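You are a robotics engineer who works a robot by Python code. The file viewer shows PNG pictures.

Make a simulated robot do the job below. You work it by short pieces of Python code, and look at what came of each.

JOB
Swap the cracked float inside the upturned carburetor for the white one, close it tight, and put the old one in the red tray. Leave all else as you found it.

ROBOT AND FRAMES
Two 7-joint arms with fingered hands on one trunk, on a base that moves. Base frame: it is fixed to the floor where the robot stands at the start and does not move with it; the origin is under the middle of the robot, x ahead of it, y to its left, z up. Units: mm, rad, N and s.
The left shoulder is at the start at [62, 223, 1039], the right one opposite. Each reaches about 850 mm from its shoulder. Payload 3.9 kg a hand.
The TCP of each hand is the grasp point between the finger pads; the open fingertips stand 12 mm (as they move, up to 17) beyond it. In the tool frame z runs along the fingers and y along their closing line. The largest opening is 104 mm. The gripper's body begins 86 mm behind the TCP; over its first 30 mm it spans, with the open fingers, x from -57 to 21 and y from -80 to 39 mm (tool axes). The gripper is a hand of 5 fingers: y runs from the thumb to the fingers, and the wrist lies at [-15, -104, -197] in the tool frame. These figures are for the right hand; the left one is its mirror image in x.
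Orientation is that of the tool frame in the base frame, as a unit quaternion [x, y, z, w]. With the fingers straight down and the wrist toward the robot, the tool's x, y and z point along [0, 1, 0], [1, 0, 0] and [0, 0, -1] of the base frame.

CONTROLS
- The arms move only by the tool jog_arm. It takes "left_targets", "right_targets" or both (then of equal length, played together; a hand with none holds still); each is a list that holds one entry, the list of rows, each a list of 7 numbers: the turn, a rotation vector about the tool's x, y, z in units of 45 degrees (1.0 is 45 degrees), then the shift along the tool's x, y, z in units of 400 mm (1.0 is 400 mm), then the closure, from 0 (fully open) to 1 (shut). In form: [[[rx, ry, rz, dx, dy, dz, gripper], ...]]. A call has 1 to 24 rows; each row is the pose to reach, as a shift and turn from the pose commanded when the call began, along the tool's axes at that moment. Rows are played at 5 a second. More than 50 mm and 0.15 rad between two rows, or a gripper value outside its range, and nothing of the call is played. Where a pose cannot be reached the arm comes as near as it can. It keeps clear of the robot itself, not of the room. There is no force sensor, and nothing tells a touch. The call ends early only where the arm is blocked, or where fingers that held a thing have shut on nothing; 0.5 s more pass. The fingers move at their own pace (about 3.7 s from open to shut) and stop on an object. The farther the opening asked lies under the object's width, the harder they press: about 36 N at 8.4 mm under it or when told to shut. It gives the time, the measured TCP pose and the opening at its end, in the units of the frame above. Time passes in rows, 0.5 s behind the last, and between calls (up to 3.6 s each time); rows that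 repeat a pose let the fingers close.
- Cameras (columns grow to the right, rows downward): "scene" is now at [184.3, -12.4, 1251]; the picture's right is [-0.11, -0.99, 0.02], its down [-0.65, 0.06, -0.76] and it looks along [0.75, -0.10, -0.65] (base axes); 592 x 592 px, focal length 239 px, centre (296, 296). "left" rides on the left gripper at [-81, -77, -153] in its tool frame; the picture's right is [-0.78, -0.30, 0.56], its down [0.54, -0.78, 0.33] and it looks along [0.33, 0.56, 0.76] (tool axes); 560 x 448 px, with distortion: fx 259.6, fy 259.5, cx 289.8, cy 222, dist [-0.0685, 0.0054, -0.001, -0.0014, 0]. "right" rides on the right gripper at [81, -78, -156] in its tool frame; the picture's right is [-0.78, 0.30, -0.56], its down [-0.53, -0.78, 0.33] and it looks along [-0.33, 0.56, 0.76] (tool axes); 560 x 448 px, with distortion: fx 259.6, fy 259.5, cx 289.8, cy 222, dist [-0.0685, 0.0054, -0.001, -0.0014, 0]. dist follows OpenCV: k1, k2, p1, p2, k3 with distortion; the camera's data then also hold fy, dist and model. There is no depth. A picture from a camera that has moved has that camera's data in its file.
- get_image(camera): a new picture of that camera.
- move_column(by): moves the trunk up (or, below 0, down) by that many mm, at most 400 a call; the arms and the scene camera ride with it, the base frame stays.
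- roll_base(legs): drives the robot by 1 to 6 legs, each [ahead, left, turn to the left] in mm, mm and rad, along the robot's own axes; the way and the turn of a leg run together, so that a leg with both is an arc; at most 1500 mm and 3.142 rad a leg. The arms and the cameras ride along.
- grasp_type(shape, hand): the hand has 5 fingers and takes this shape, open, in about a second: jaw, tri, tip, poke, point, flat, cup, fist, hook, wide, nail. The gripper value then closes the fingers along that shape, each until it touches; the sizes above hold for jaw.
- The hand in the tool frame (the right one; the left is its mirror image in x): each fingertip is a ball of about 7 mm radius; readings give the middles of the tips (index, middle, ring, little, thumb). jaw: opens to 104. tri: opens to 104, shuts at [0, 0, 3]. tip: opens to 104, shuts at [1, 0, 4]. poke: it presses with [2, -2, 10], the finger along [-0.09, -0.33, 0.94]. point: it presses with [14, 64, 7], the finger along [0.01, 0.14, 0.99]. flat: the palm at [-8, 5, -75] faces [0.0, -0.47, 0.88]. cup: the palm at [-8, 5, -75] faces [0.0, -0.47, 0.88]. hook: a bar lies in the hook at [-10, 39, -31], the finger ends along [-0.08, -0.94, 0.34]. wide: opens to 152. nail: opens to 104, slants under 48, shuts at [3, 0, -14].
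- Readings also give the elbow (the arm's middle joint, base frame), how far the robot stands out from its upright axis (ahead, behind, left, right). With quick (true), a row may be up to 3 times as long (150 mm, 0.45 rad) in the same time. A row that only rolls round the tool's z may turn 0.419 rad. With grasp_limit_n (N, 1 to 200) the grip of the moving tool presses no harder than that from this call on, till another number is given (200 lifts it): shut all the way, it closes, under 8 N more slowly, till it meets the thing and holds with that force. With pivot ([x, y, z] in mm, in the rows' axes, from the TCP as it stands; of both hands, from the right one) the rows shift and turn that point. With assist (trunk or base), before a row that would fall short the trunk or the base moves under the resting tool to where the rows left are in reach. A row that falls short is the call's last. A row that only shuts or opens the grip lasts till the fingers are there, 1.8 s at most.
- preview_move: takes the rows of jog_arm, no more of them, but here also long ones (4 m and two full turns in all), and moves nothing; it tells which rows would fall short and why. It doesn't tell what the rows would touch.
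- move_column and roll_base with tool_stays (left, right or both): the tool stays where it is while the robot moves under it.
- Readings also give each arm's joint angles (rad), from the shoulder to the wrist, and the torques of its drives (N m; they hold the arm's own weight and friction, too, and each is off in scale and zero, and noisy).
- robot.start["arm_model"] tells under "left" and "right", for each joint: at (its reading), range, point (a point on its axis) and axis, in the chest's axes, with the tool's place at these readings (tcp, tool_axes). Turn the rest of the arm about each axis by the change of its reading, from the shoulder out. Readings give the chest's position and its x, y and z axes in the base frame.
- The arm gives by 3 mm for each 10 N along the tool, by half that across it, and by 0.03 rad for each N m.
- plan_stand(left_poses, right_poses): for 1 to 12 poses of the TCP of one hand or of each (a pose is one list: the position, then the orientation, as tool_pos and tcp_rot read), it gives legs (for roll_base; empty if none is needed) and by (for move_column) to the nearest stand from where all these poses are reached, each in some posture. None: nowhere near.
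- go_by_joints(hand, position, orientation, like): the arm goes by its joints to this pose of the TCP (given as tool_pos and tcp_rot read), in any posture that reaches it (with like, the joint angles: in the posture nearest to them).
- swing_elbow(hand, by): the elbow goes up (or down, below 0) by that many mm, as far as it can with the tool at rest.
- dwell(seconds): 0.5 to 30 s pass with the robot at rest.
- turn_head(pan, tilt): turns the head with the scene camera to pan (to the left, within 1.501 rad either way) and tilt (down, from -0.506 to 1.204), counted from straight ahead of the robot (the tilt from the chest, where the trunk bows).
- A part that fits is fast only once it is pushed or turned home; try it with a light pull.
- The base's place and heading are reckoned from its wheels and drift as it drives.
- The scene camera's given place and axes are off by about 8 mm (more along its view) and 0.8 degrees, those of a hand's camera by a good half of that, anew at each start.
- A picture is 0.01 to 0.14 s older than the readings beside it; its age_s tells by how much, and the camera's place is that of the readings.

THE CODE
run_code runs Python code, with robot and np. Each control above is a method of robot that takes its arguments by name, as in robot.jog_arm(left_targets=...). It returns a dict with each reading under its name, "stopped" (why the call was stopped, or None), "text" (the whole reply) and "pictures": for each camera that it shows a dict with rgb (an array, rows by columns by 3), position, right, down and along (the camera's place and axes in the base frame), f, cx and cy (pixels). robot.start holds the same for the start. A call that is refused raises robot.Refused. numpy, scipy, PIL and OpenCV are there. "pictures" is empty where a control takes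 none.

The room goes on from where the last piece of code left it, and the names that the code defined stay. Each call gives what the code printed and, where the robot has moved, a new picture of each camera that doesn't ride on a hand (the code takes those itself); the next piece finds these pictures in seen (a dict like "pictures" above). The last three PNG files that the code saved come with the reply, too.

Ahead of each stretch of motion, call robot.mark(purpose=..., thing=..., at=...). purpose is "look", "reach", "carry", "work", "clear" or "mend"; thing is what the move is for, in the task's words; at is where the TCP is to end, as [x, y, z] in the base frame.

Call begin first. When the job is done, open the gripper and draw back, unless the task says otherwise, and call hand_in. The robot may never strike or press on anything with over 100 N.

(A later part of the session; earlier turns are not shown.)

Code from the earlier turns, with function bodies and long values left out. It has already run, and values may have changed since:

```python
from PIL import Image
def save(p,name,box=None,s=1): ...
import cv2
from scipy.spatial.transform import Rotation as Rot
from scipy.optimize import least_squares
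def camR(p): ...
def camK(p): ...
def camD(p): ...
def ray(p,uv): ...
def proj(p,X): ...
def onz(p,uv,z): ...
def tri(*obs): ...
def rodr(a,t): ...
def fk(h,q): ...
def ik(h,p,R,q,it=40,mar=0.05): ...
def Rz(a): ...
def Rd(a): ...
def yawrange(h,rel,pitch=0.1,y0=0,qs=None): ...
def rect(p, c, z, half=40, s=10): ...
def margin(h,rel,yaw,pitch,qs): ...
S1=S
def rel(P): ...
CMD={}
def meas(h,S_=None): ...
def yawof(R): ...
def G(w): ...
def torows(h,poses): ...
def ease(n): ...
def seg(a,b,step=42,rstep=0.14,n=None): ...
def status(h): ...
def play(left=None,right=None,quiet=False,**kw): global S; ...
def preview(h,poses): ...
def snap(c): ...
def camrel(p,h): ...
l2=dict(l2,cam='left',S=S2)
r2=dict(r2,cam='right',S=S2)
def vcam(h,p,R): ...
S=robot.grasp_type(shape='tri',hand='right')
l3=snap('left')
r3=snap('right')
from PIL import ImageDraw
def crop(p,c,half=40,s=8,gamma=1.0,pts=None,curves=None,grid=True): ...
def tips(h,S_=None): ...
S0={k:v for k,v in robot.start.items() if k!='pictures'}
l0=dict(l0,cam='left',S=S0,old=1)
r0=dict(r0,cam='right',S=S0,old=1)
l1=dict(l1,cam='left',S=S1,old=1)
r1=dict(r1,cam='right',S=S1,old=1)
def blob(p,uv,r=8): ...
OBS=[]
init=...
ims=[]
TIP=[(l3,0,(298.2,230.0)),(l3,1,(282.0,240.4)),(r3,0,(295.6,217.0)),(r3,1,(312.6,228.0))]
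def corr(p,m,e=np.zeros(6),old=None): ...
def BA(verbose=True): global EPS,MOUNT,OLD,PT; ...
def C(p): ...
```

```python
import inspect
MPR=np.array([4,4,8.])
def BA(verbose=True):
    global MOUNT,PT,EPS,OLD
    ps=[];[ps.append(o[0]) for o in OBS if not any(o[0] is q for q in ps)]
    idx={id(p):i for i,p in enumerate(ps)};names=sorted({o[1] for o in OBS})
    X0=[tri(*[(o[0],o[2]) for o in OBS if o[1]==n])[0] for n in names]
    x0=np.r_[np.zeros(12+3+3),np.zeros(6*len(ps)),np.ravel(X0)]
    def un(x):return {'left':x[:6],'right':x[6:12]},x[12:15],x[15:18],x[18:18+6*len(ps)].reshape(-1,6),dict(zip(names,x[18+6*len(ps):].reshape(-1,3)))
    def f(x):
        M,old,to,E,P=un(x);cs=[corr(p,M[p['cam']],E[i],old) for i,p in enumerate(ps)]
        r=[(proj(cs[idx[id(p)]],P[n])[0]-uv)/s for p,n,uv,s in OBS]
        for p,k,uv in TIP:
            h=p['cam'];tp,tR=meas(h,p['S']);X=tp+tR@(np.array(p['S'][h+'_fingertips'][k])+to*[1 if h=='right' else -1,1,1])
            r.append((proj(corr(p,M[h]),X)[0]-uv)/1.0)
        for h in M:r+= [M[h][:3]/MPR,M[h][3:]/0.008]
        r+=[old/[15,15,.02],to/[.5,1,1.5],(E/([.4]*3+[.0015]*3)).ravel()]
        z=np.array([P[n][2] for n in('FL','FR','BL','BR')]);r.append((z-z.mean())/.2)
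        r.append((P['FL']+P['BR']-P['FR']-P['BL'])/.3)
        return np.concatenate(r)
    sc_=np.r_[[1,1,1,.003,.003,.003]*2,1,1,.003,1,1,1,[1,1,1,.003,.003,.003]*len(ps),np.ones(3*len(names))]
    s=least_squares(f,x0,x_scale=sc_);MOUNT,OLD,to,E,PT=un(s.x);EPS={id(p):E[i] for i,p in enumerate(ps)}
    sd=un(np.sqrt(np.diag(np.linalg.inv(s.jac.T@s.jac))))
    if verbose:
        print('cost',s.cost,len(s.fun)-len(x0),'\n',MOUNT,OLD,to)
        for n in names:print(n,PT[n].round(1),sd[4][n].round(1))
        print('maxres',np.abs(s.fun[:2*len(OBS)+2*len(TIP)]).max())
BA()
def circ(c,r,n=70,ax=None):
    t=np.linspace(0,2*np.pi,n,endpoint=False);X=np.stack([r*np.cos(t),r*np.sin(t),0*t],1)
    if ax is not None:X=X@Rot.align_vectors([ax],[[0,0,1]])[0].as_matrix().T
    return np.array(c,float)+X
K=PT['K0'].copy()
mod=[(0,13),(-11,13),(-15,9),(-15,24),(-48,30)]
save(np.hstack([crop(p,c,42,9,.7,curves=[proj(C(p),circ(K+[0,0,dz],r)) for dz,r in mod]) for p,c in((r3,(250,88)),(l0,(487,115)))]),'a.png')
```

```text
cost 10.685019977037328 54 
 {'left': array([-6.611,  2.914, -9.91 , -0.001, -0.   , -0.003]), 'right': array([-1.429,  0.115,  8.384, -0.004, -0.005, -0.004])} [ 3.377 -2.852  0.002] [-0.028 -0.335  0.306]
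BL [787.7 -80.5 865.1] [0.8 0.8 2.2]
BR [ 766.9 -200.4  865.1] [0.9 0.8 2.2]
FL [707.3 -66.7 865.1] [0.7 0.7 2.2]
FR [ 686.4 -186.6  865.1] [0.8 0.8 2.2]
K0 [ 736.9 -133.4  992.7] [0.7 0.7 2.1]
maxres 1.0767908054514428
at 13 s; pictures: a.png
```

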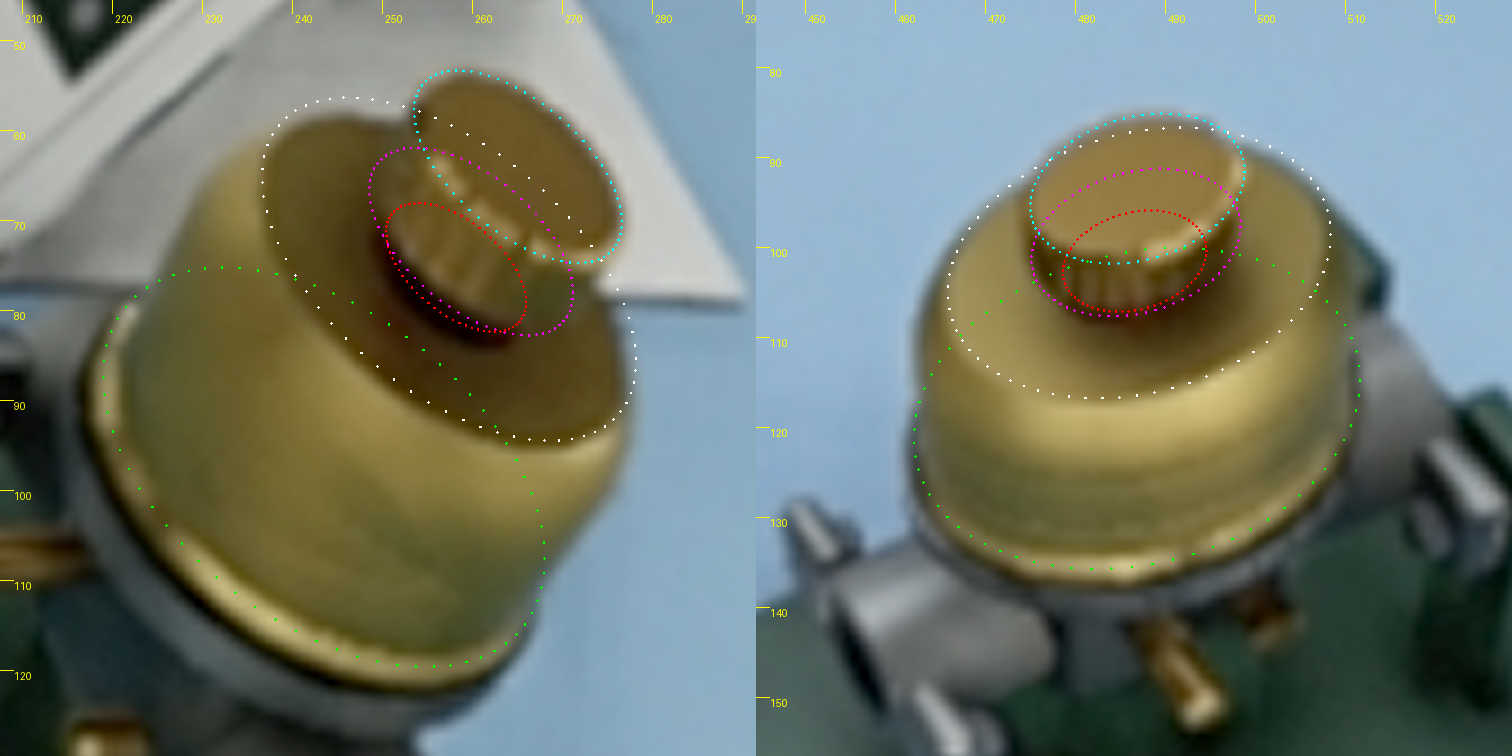

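```python
Y0,Y1=-150,90
P=np.array([737.2,-133.1,991.5])
play(left=seg(CMD['left'],(P,Rd(Y0),G(38)),n=6))
print(S['left_fingertips'],S['left_joint angles'],S['left_joint torques'],S['left_elbow'])
l4=snap('left');r4=snap('right')
save(np.hstack([crop(p,c,50,7,.7,pts=proj(C(p),tips('left')),curves=[proj(C(p),circ(K+[0,0,dz],r)) for dz,r in mod[:2]]) for p,c in((r4,(260,65)),(l4,(300,262)))]),'a.png')
save(l4,'l.png',s=2)
```

```text
left t 15.1 pos [ 737.3 -132.2  992.1] err [0.1 0.9 0.6] yaw -150.1 rerr [ 0.11  0.2  -0.1 ] w 39.4 stopped None
[[-8.5, 26.1, 4.3], [8.4, 25.9, 2.6], [24.3, -7.0, -55.5], [36.1, -7.6, -61.9], [-0.2, -28.0, 3.6]] [1.339, 0.103, -1.096, 1.049, 1.777, -1.747, -1.403] [17.87, -1.33, 5.66, 1.02, 0.63, -0.09, -0.13] [677.2, 162.4, 1127.7]
at 15 s; pictures: scene, a.png, l.png
```

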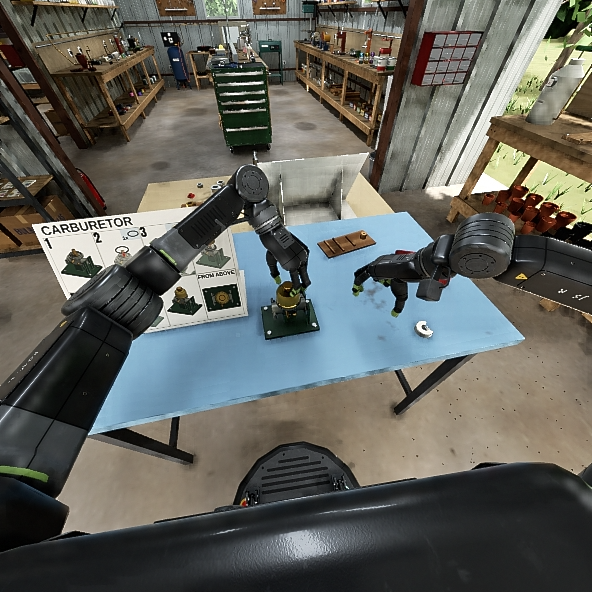

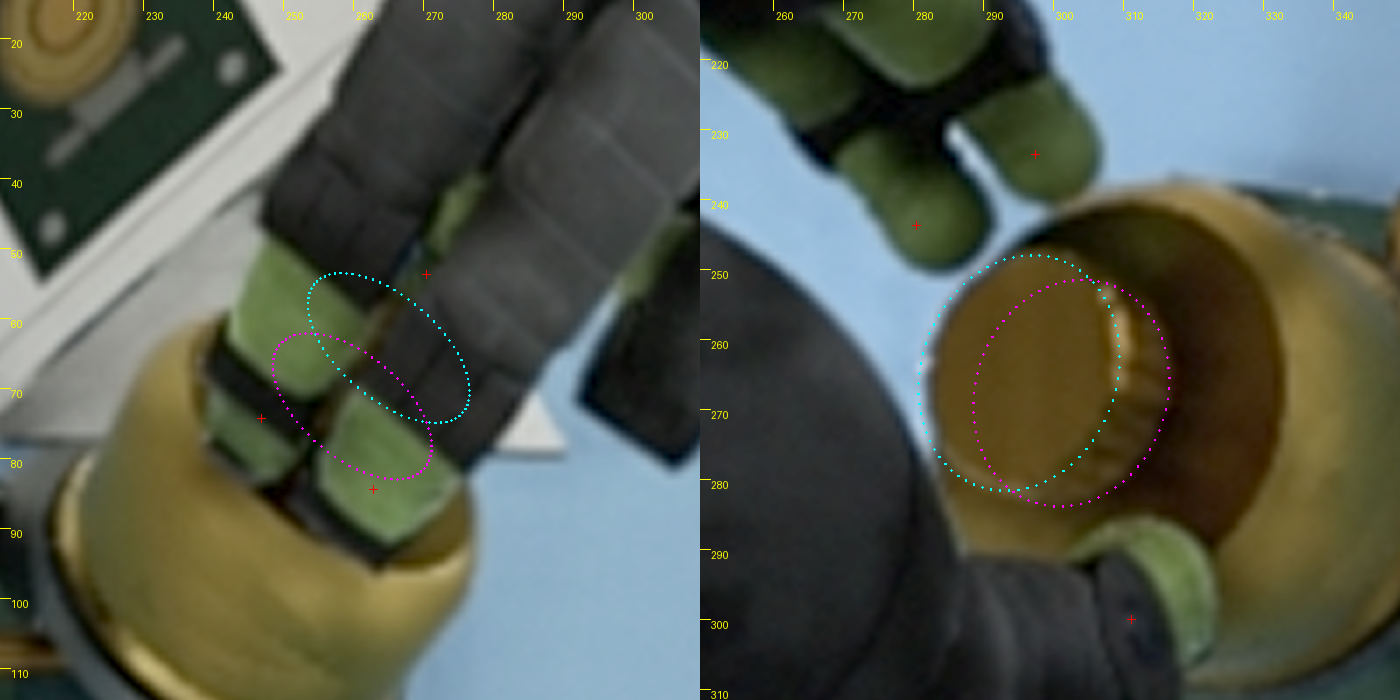

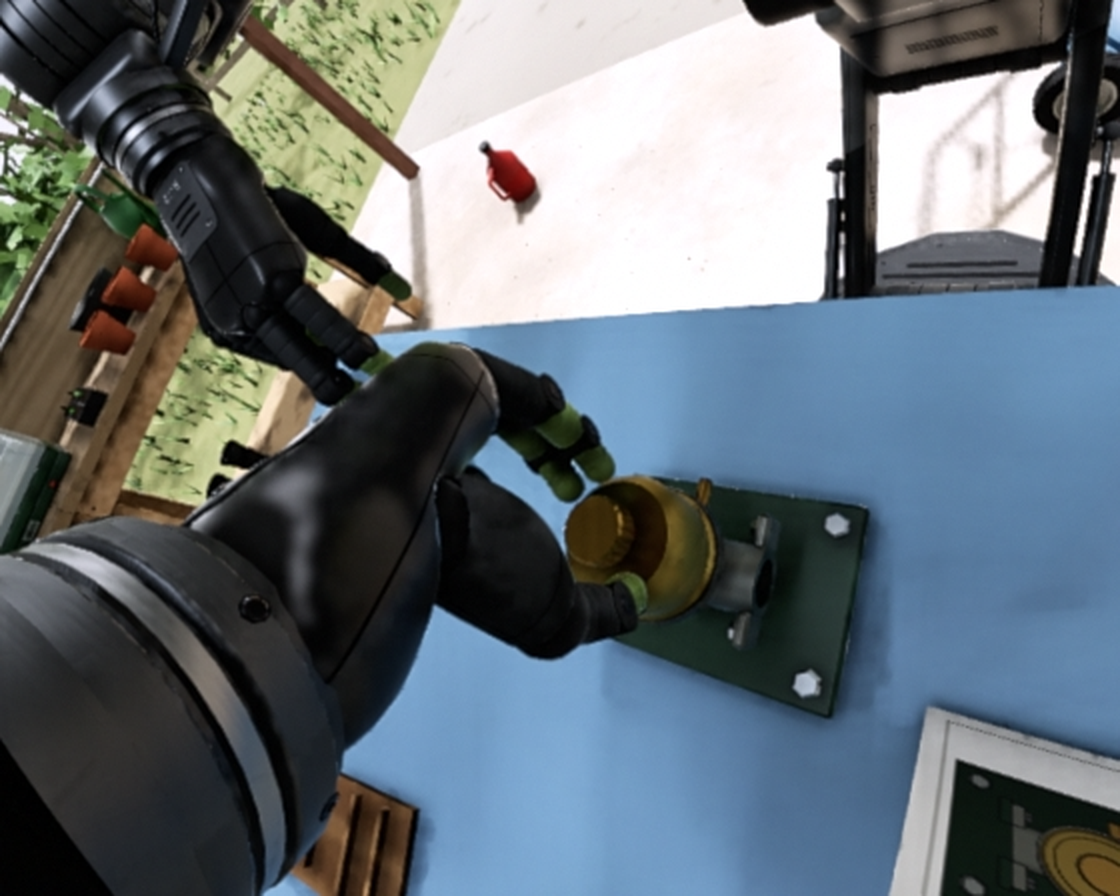

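```python
robot.mark(purpose='work',thing='thumb screw (unscrew it)',at=[737,-133,991])
P=np.array([737.1,-133.4,991.0])
play(left=[(P,Rd(Y0),G(16))]*5)
def info(h):print(S[h+'_fingertips'][:2],S[h+'_fingertips'][4],S[h+'_joint angles'],S[h+'_joint torques'])
info('left')
l5=snap('left');r5=snap('right')
def kview(l,r,name='a.png',Kk=None):
    Kk=K if Kk is None else Kk
    save(np.hstack([crop(p,c,50,7,.7,pts=proj(C(p),tips('left',p['S'])),curves=[proj(C(p),circ(Kk+[0,0,dz],rr,30)) for dz,rr in mod[:1]]) for p,c in((r,(260,65)),(l,(300,262)))]),name)
kview(l5,r5)
```

```text
left t 17.6 pos [ 736.2 -130.9  990.7] err [-0.9  2.5 -0.3] yaw -150.1 rerr [ 0.11  0.2  -0.1 ] w 19.9 stopped None
[[-9.3, 14.2, 2.9], [9.3, 16.3, 4.3]] [-1.1, -17.1, 2.2] [1.337, 0.105, -1.096, 1.054, 1.775, -1.745, -1.401] [18.04, -1.6, 6.17, 1.4, 0.76, 0.62, -0.26]
at 18 s; pictures: scene, a.png
```

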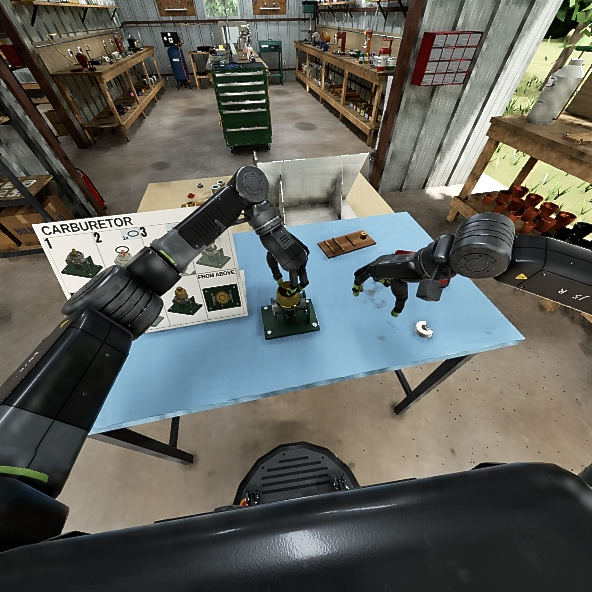

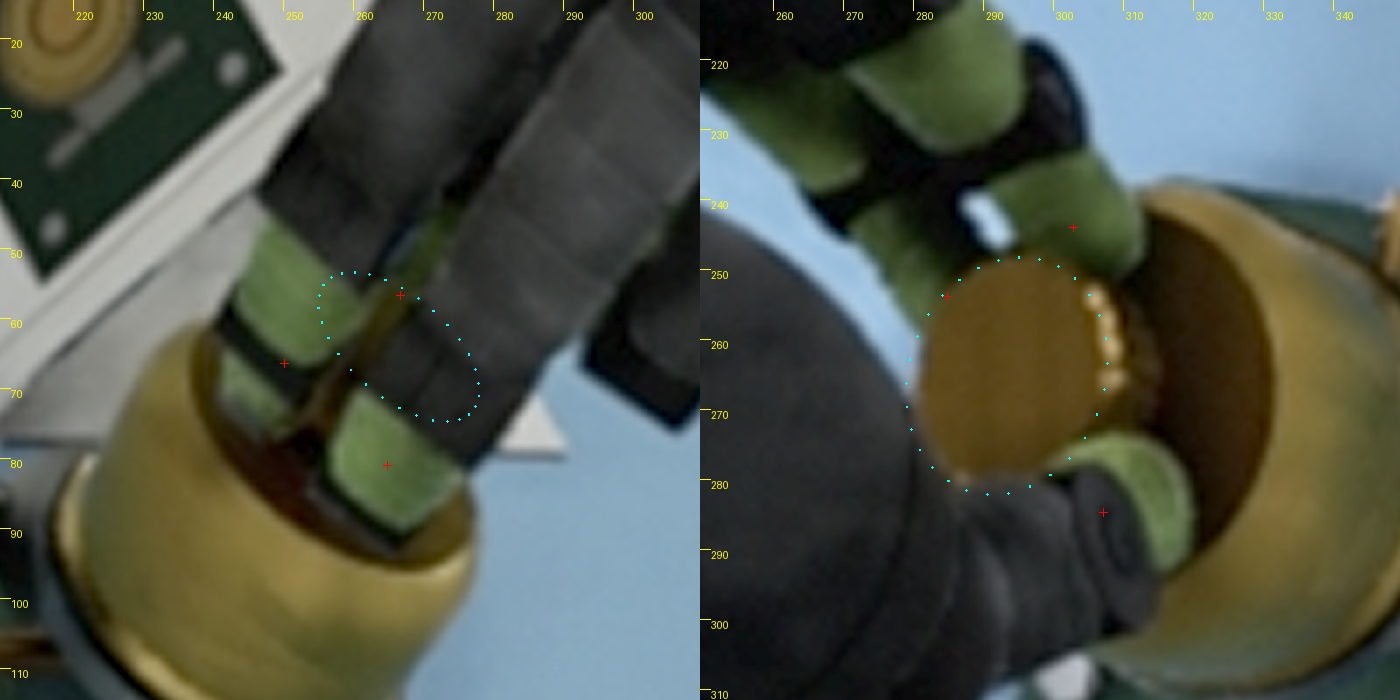

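```python
def stroke(P0,P1,y0,y1,g,n=16,g1=None):
    return [(np.array(P0)+(np.array(P1)-P0)*s,Rd(y0+(y1-y0)*s),g) for s in ease(n)]
def circum(h,S_=None):
    S_=S_ or S;t=np.array(S_[h+'_fingertips'])[[0,1,4]];a=t[:,:2]
    c=np.linalg.solve(2*(a[1:]-a[0]),(a[1:]**2).sum(1)-(a[0]**2).sum());p,R=meas(h,S_)
    return c.round(1),round(float(np.linalg.norm(a[0]-c)),1),(p+R@[c[0],c[1],t[:,2].mean()]).round(1)
play(left=stroke(P,P+[0,0,0.7],Y0,Y1,G(11),17))
info('left');print(circum('left'),S['left_elbow'],S.get("left joints allow a turn about the tool's z of"))
l6=snap('left');r6=snap('right');kview(l6,r6);save(np.hstack([l6['rgb'],r6['rgb']]),'l.png',s=1.5)
```

```text
left t 21.5 pos [ 740.7 -133.9  992.7] err [ 3.6 -0.5  1. ] yaw 89.9 rerr [-0.46 -0.57 -0.11] w 16.2 stopped None
[[-9.5, 11.9, 3.6], [9.3, 15.7, 4.0]] [-2.7, -17.8, 2.8] [1.759, -0.229, -1.89, 0.96, 1.775, -1.997, 2.934] [15.66, 0.53, 4.71, -1.03, 1.46, -2.69, -0.35]
(array([ 2.9, -0.9]), 17.8, array([ 737.9, -134.8,  989.2])) [645.4, 59.0, 1242.2] [5.585, -0.175]
at 22 s; pictures: scene, a.png, l.png
```

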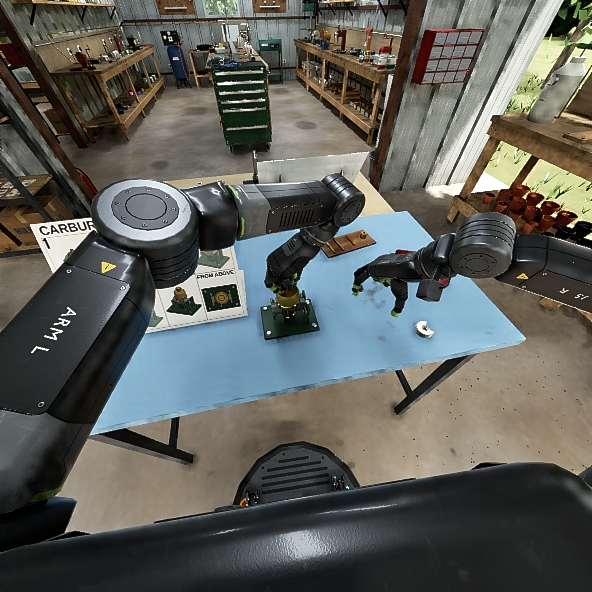

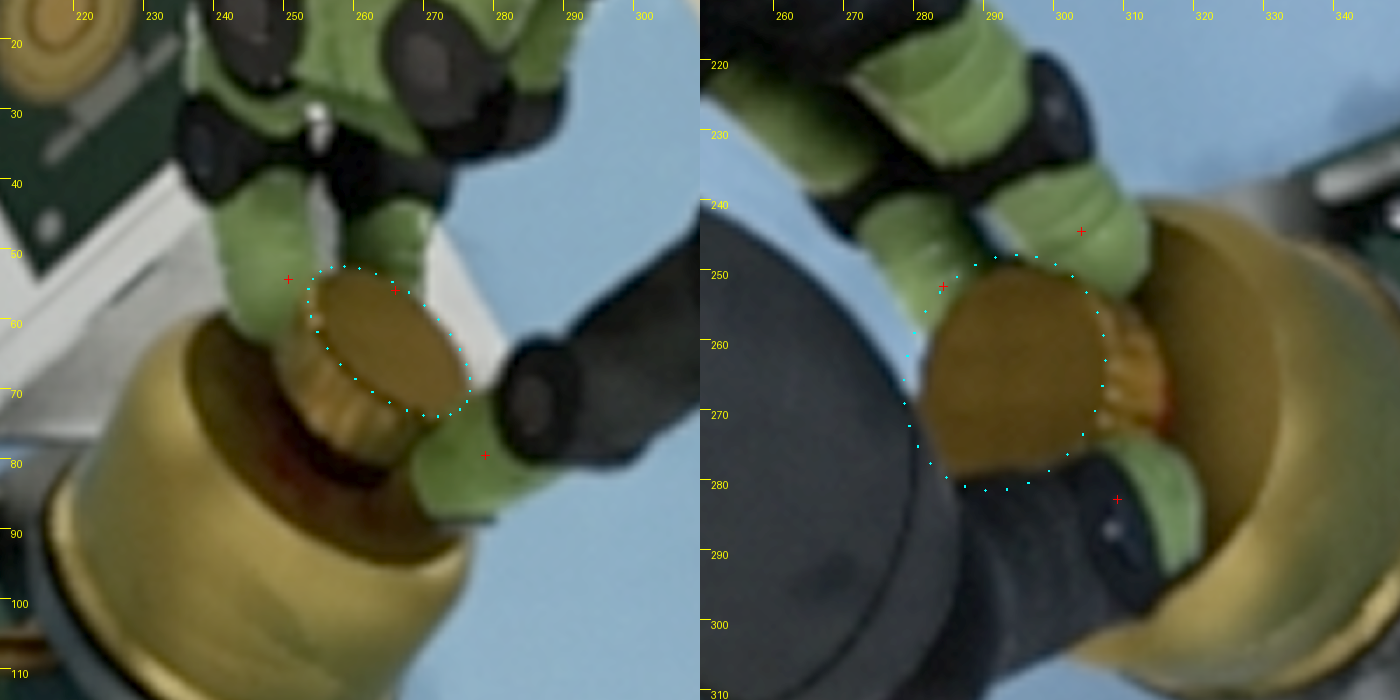

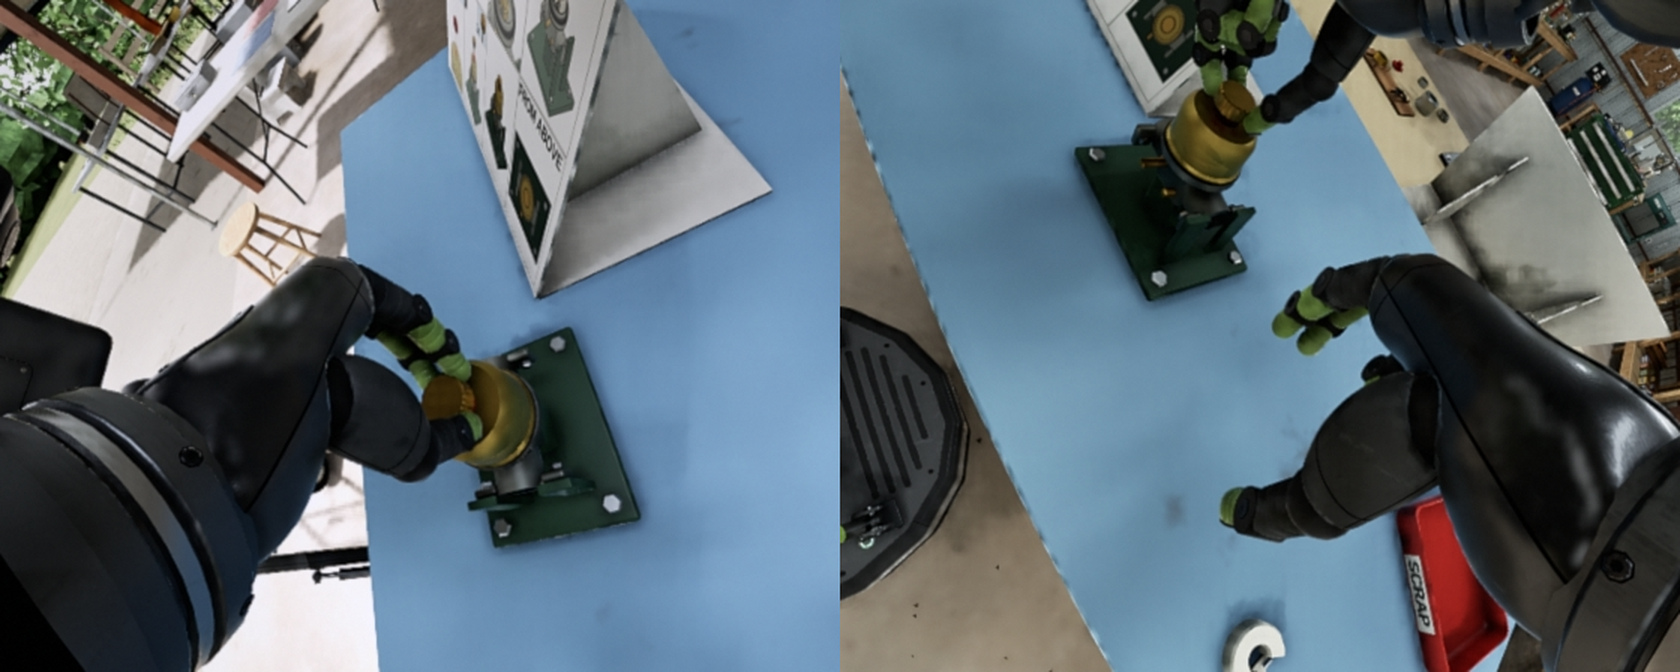

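```python
def align(pa,pb,box):
    x0,y0,x1,y1=box
    g=lambda p:np.log(cv2.cvtColor(p['rgb'],cv2.COLOR_RGB2GRAY).astype(np.float32)+20)
    hp=lambda a:cv2.GaussianBlur(a,(0,0),0.7)-cv2.GaussianBlur(a,(0,0),3)
    W=np.array([[1,0,x0],[0,1,y0]],np.float32)
    cc,W=cv2.findTransformECC(hp(g(pa))[y0:y1,x0:x1].copy(),hp(g(pb)),W,cv2.MOTION_TRANSLATION,(3,100,1e-6),None,1)
    return W[:,2]-[x0,y0],cc
def shifted(p,ref=None,box=(150,92,285,205)):
    ref=ref or r3
    d,cc=align(ref,p,box);return dict(ref,rgb=cv2.warpAffine(p['rgb'],np.float32([[1,0,d[0]],[0,1,d[1]]]),(560,448),flags=cv2.INTER_CUBIC|cv2.WARP_INVERSE_MAP))
def side(p,c,hw=35,up=25,dn=45,s=10,gamma=.7,cam=None):
    cam=cam or C(p);d=np.array(c)-cam['position'];e=np.cross(d,[0,0,1]);e/=np.linalg.norm(e)
    i,j=np.mgrid[0:int((up+dn)*s),0:int(2*hw*s)]
    X=np.array(c)+((j+.5)/s-hw)[...,None]*e+(up-(i+.5)/s)[...,None]*np.array([0,0,1.])
    uv=proj(cam,X.reshape(-1,3)).reshape(*i.shape,2).astype(np.float32)
    im=cv2.remap(p['rgb'],uv[...,0],uv[...,1],cv2.INTER_CUBIC);im=Image.fromarray((255*(im/255.)**gamma).astype(np.uint8));dr=ImageDraw.Draw(im)
    for z in range(-(dn//5)*5,up,5):
        y=(up-z)*s;dr.line([hw*s-4,y,hw*s+4,y],fill='cyan');dr.line([0,y,8,y],fill='yellow');dr.text((10,y-5),str(z),fill='yellow')
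    for x in range(-(hw//5)*5,hw,5):dr.line([(hw+x)*s,0,(hw+x)*s,8],fill='yellow');dr.text(((hw+x)*s,9),str(x),fill='yellow')
    return np.array(im)
def addbolts(p,names,r=9):
    ims=[]
    for n in names:
        uv=proj(C(p),PT[n])[0];b=blob(p,uv,r)
        if b is not None and np.linalg.norm(b-uv)<3.5:OBS.append((p,n,b,.6));print(n,(b-uv).round(1),end='; ')
        else:print(n,'skip',end='; ')
    print()
addbolts(l4,['FL','BL']);addbolts(l5,['FL','BL']);addbolts(l6,['BL','BR','FR']);OBS.append((l4,'K0',np.array([296.3,264.3]),.6))
BA();K=PT['K0'].copy()
save(np.hstack([side(r3,K),side(shifted(r6),K,cam=C(r3))]),'a.png')
```

```text
FL [ 0.8 -0.7]; BL [ 0.8 -1. ]; 
FL [ 1.  -0.4]; BL [ 0.7 -1.6]; 
BL [1.7 1.3]; BR [1.5 1. ]; FR [1.8 1.6]; 
cost 16.13968148153203 70 
 {'left': array([-7.302,  3.313, -9.16 , -0.001,  0.001, -0.004]), 'right': array([-1.324,  0.575,  9.241, -0.004, -0.005, -0.005])} [ 2.543 -3.133  0.002] [-0.205 -0.658  0.219]
BL [787.4 -80.8 863.3] [0.5 0.5 2. ]
BR [ 766.8 -201.1  863.3] [0.6 0.5 2. ]
FL [707.  -67.  863.3] [0.5 0.5 2. ]
FR [ 686.3 -187.3  863.3] [0.5 0.5 2. ]
K0 [ 736.9 -133.9  991.2] [0.5 0.5 1.9]
maxres 1.3103992431985982
at 22 s; pictures: a.png
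```

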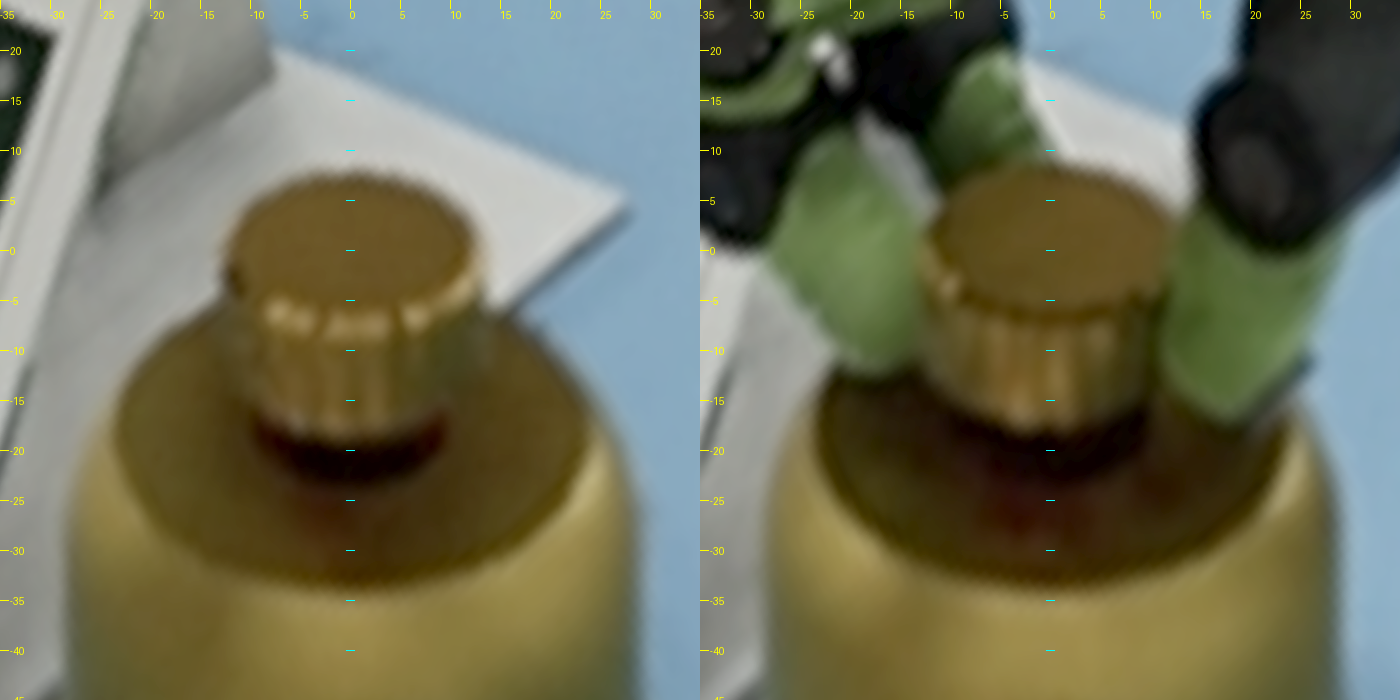

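```python
AX=np.array([737.0,-133.8])
def kpose(y,z,g,off=(1.5,0),ax=None):
    R=Rd(y);ax=AX if ax is None else ax
    return (np.array([ax[0],ax[1],z])-R@np.array([off[0],off[1],0]),R,g)
def kstroke(y0,y1,z0,z1,g,n=16,**k):return [kpose(y0+(y1-y0)*s,z0+(z1-z0)*s,g,**k) for s in ease(n)]
def unscrew(yprev,z,lift=2.0,y0=-150,y1=85):
    c=CMD['left'];zc=c[0][2]
    rows=[kpose(yprev,zc,G(38))]*3+kstroke(yprev,y0,zc,z,G(38),13)+[kpose(y0,z,G(17))]*3
    play(left=rows);print(circum('left'))
    play(left=kstroke(y0,y1,z,z+lift,G(17),15));print(circum('left'));info('left')
    l=snap('left');r=snap('right');save(np.hstack([side(shifted(r),K,cam=C(r3)),crop(l,(300,262),50,7,.7)]),'a.png');return l,r
try:
    l7,r7=unscrew(90,990.0)
except robot.Refused as e:print('refused',e)
```

```text
left t 26.9 pos [ 737.  -130.   990.8] err [0.8 2.5 0.8] yaw -150.0 rerr [-0.26  0.02 -0.  ] w 20.0 stopped None
(array([2.9, 0.5]), 18.7, array([ 738. , -132.8,  987.4]))
left t 30.5 pos [ 740.6 -132.9  991.4] err [ 2.1  1.  -0.6] yaw 84.8 rerr [ 0.09 -0.58 -0.16] w 19.2 stopped None
(array([ 2.5, -1.3]), 18.1, array([ 738. , -134. ,  987.9]))
[[-7.8, 13.6, 3.4], [8.3, 15.9, 3.9]] [0.2, -19.3, 3.0] [1.751, -0.218, -1.868, 1.0, 1.71, -2.004, 2.876] [15.67, 2.5, 4.02, -2.06, 0.39, -2.67, -0.21]
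at 31 s; pictures: scene, a.png
```

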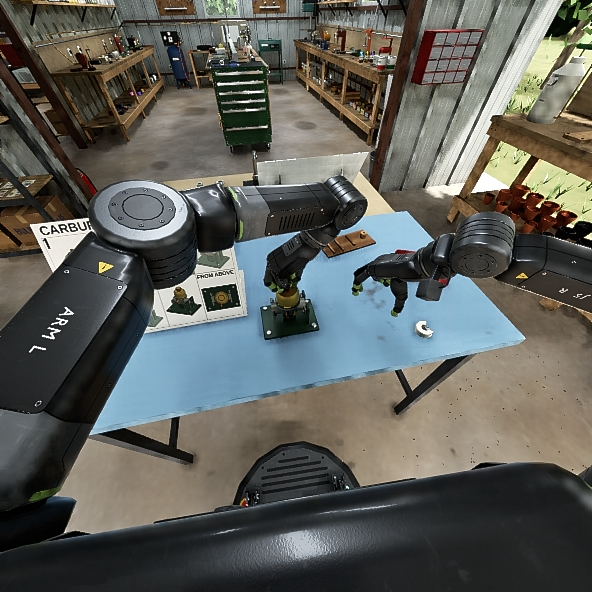

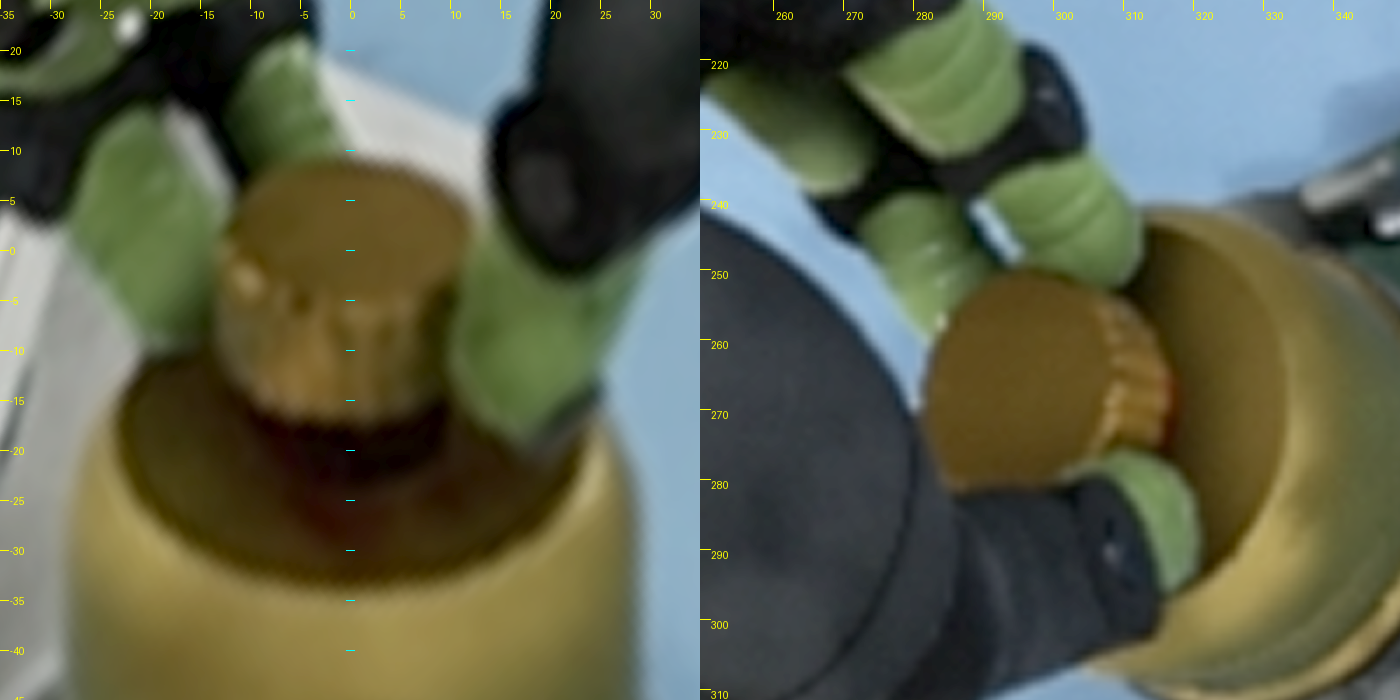

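```python
AX=np.array([737.7,-133.5]);OFF=(2.6,-0.3)
def kpose(y,z,g,off=None,ax=None):
    R=Rd(y);ax=AX if ax is None else ax;off=OFF if off is None else off
    return (np.array([ax[0],ax[1],z])-R@np.array([off[0],off[1],0]),R,g)
l8,r8=unscrew(85,990.6,lift=2.5)
```

```text
left t 35.8 pos [ 736.4 -130.   993.4] err [0.3 1.4 2.8] yaw -149.8 rerr [-0.16 -0.04  0.16] w 18.8 stopped None
(array([4.8, 1. ]), 17.8, array([ 737.9, -134.7,  990.1]))
left t 39.3 pos [ 742.  -132.8  994.7] err [1.7 0.6 1.6] yaw 84.7 rerr [-0.04 -0.92 -0.27] w 20.0 stopped None
(array([ 4.2, -1.1]), 18.6, array([ 737.7, -133.5,  991. ]))
[[-7.9, 13.0, 4.0], [8.6, 17.0, 4.7]] [0.6, -19.3, 2.3] [1.751, -0.218, -1.866, 0.991, 1.702, -2.002, 2.868] [15.61, 2.77, 2.86, -2.65, -0.01, -2.37, -0.22]
at 39 s; pictures: scene, a.png
```

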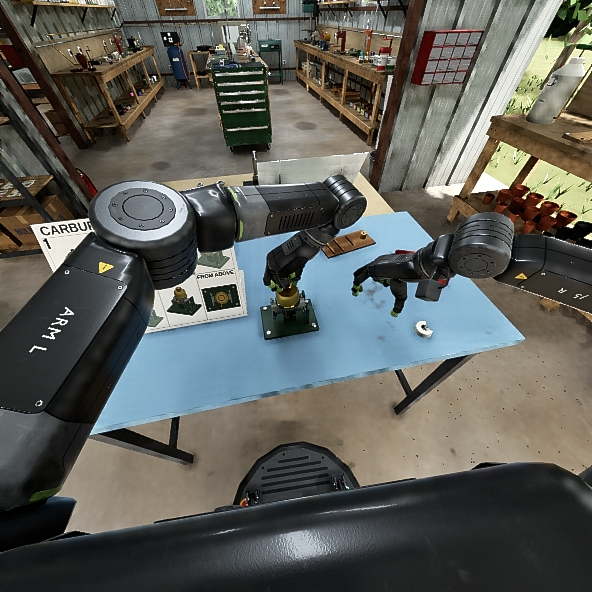

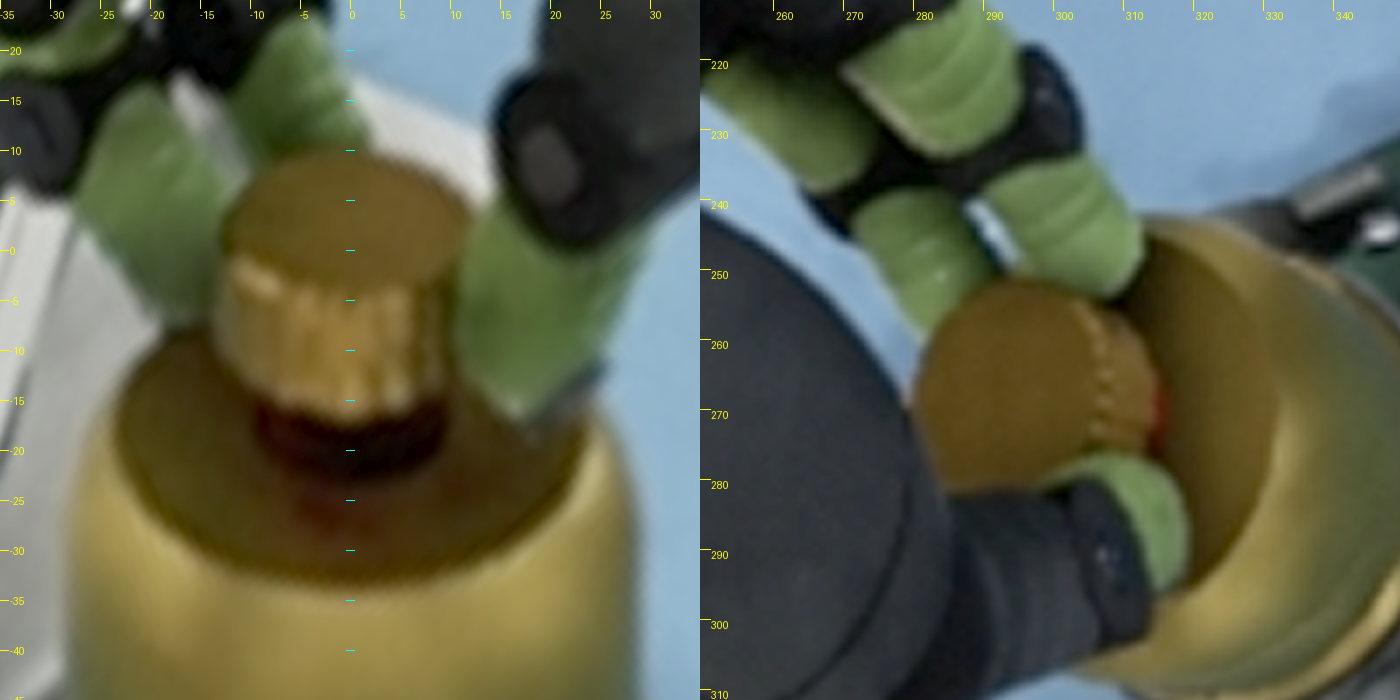

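```python
def unscrew(z,lift=2.0,y0=-150,y1=80,w=17):
    c=CMD['left'];yprev=yawof(c[1]);e=kpose(y0,z,G(38))
    rows=[(c[0],c[1],G(38))]*3+stroke(c[0],e[0],yprev,y0,G(38),13)+[kpose(y0,z,G(w))]*3
    play(left=rows);print(circum('left'))
    play(left=kstroke(y0,y1,z,z+lift,G(w),15));print(circum('left'));info('left')
    l=snap('left');r=snap('right');save(np.hstack([side(shifted(r),K,cam=C(r3)),crop(l,(300,262),50,7,.7)]),'a.png');return l,r
OFF=(-0.3,-0.3)
l9,r9=unscrew(990.0,lift=3)
```

```text
left t 45.8 pos [ 737.8 -131.3  991.5] err [0.2 2.6 1.5] yaw -150.3 rerr [ 0.06  0.1  -0.26] w 21.9 stopped None
(array([1.2, 0.7]), 18.4, array([ 737.8, -132.7,  989.1]))
left t 49.4 pos [ 739.1 -134.   993.1] err [ 1.6 -0.8  0.1] yaw 79.6 rerr [-0.03 -0.34 -0.44] w 20.5 stopped None
(array([ 1. , -0.9]), 18.5, array([ 738. , -134.7,  989.9]))
[[-7.6, 15.5, 2.9], [8.9, 15.8, 3.3]] [-0.1, -19.4, 3.4] [1.738, -0.197, -1.833, 1.056, 1.641, -2.004, 2.824] [18.13, 3.04, 3.75, -3.24, -0.41, -2.92, -0.13]
at 49 s; pictures: scene, a.png
```

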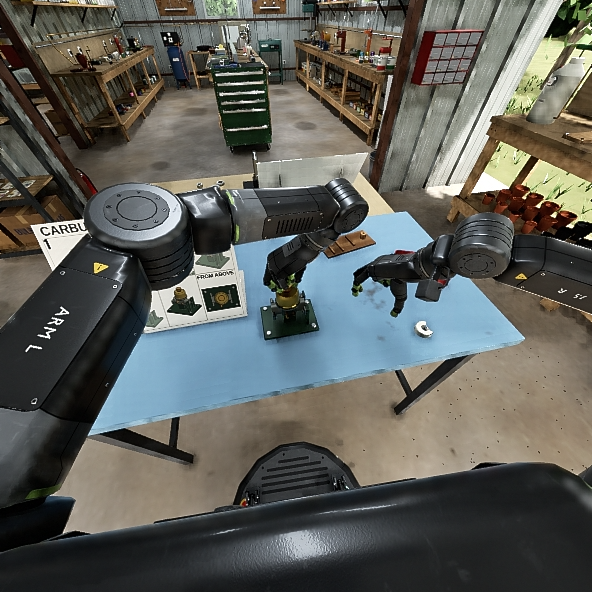

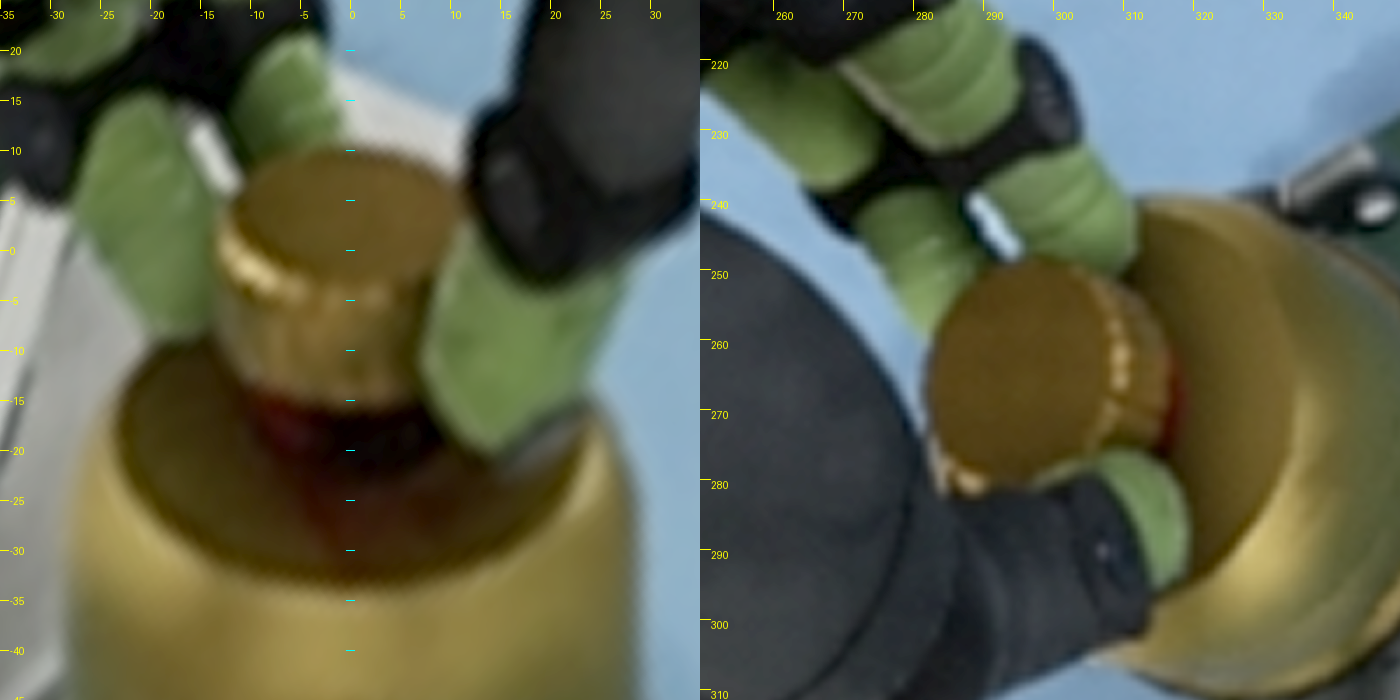

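```python
l10,r10=unscrew(990.5,lift=3.5)
```

```text
left t 55.8 pos [ 738.5 -132.6  992.5] err [0.9 1.3 2. ] yaw -150.1 rerr [-0.14  0.21 -0.1 ] w 20.6 stopped None
(array([ 0.9, -0. ]), 19.0, array([ 739. , -133.4,  990. ]))
left t 59.4 pos [ 737.4 -133.1  993.3] err [-0.1  0.1 -0.7] yaw 80.1 rerr [-0.27 -0.44  0.13] w 20.6 stopped None
(array([ 0.7, -0.7]), 18.3, array([ 736.6, -133.7,  990.3]))
[[-9.2, 14.6, 3.0], [8.7, 15.7, 2.9]] [0.3, -19.0, 3.2] [1.737, -0.197, -1.833, 1.056, 1.644, -2.005, 2.831] [18.36, 2.66, 4.07, -2.89, -0.4, -2.77, -0.09]
at 59 s; pictures: scene, a.png
```

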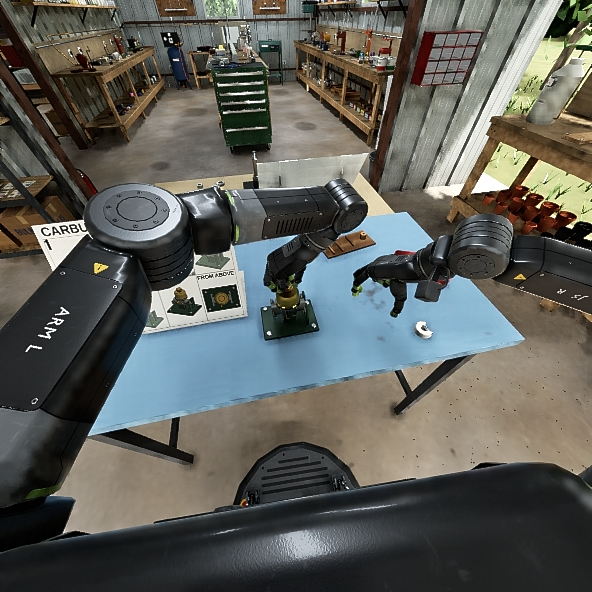

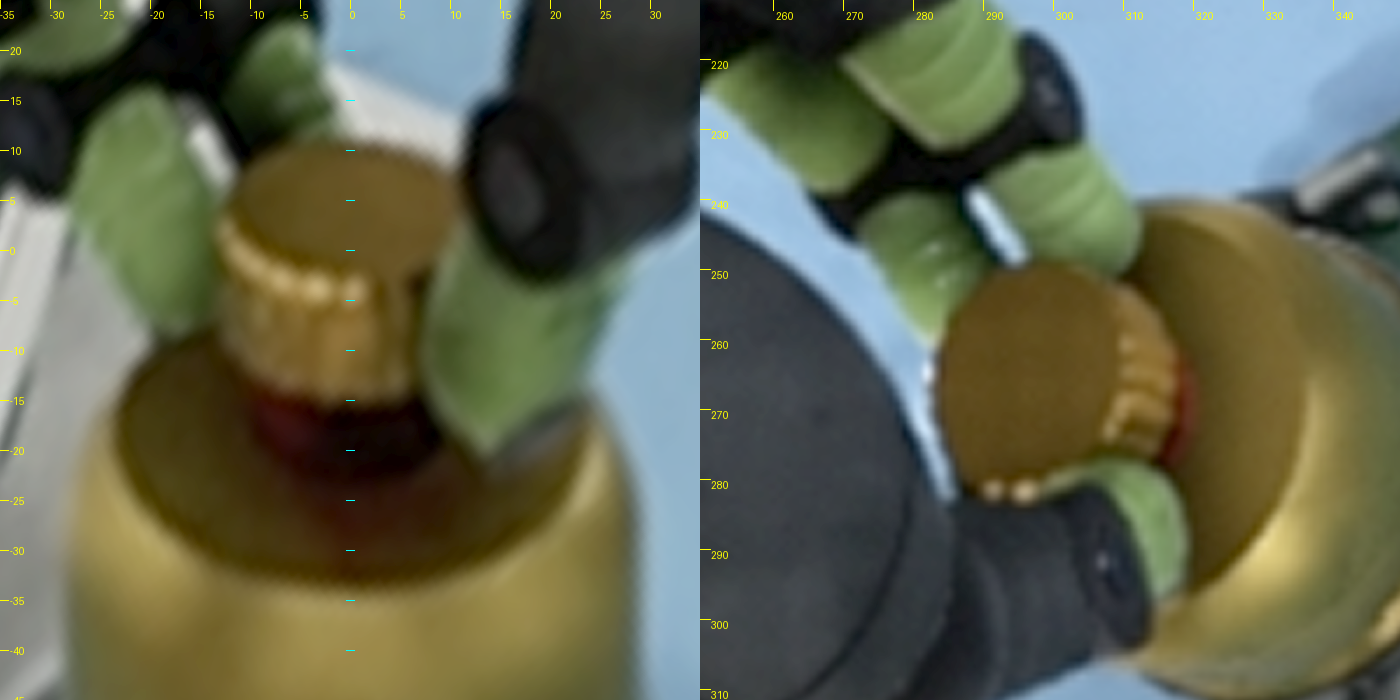

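```python
l11,r11=unscrew(991.2,lift=3.5)
save(np.hstack([side(shifted(r),K,hw=12,up=20,dn=30,s=10,cam=C(r3)) for r in(r3,r6,r7,r8,r9,r10,r11)]),'l.png')
```

```text
left t 65.6 pos [ 736.7 -132.2  992.3] err [-0.9  1.7  1.1] yaw -150.0 rerr [-0.21 -0.14 -0.  ] w 19.0 stopped None
(array([1. , 0.7]), 18.4, array([ 736.6, -133.4,  988.5]))
left t 69.2 pos [ 738.1 -132.   995.1] err [0.6 1.2 0.4] yaw 80.1 rerr [ 0.21 -0.25  0.13] w 19.3 stopped None
(array([ 0.7, -1.9]), 18.9, array([ 737.1, -133.7,  992.3]))
[[-8.5, 14.6, 4.0], [9.8, 14.7, 1.7]] [-0.2, -20.8, 2.8] [1.745, -0.199, -1.833, 1.056, 1.653, -2.014, 2.829] [17.49, 3.37, 4.78, -3.04, -0.52, -2.24, -0.14]
at 69 s; pictures: scene, a.png, l.png
```

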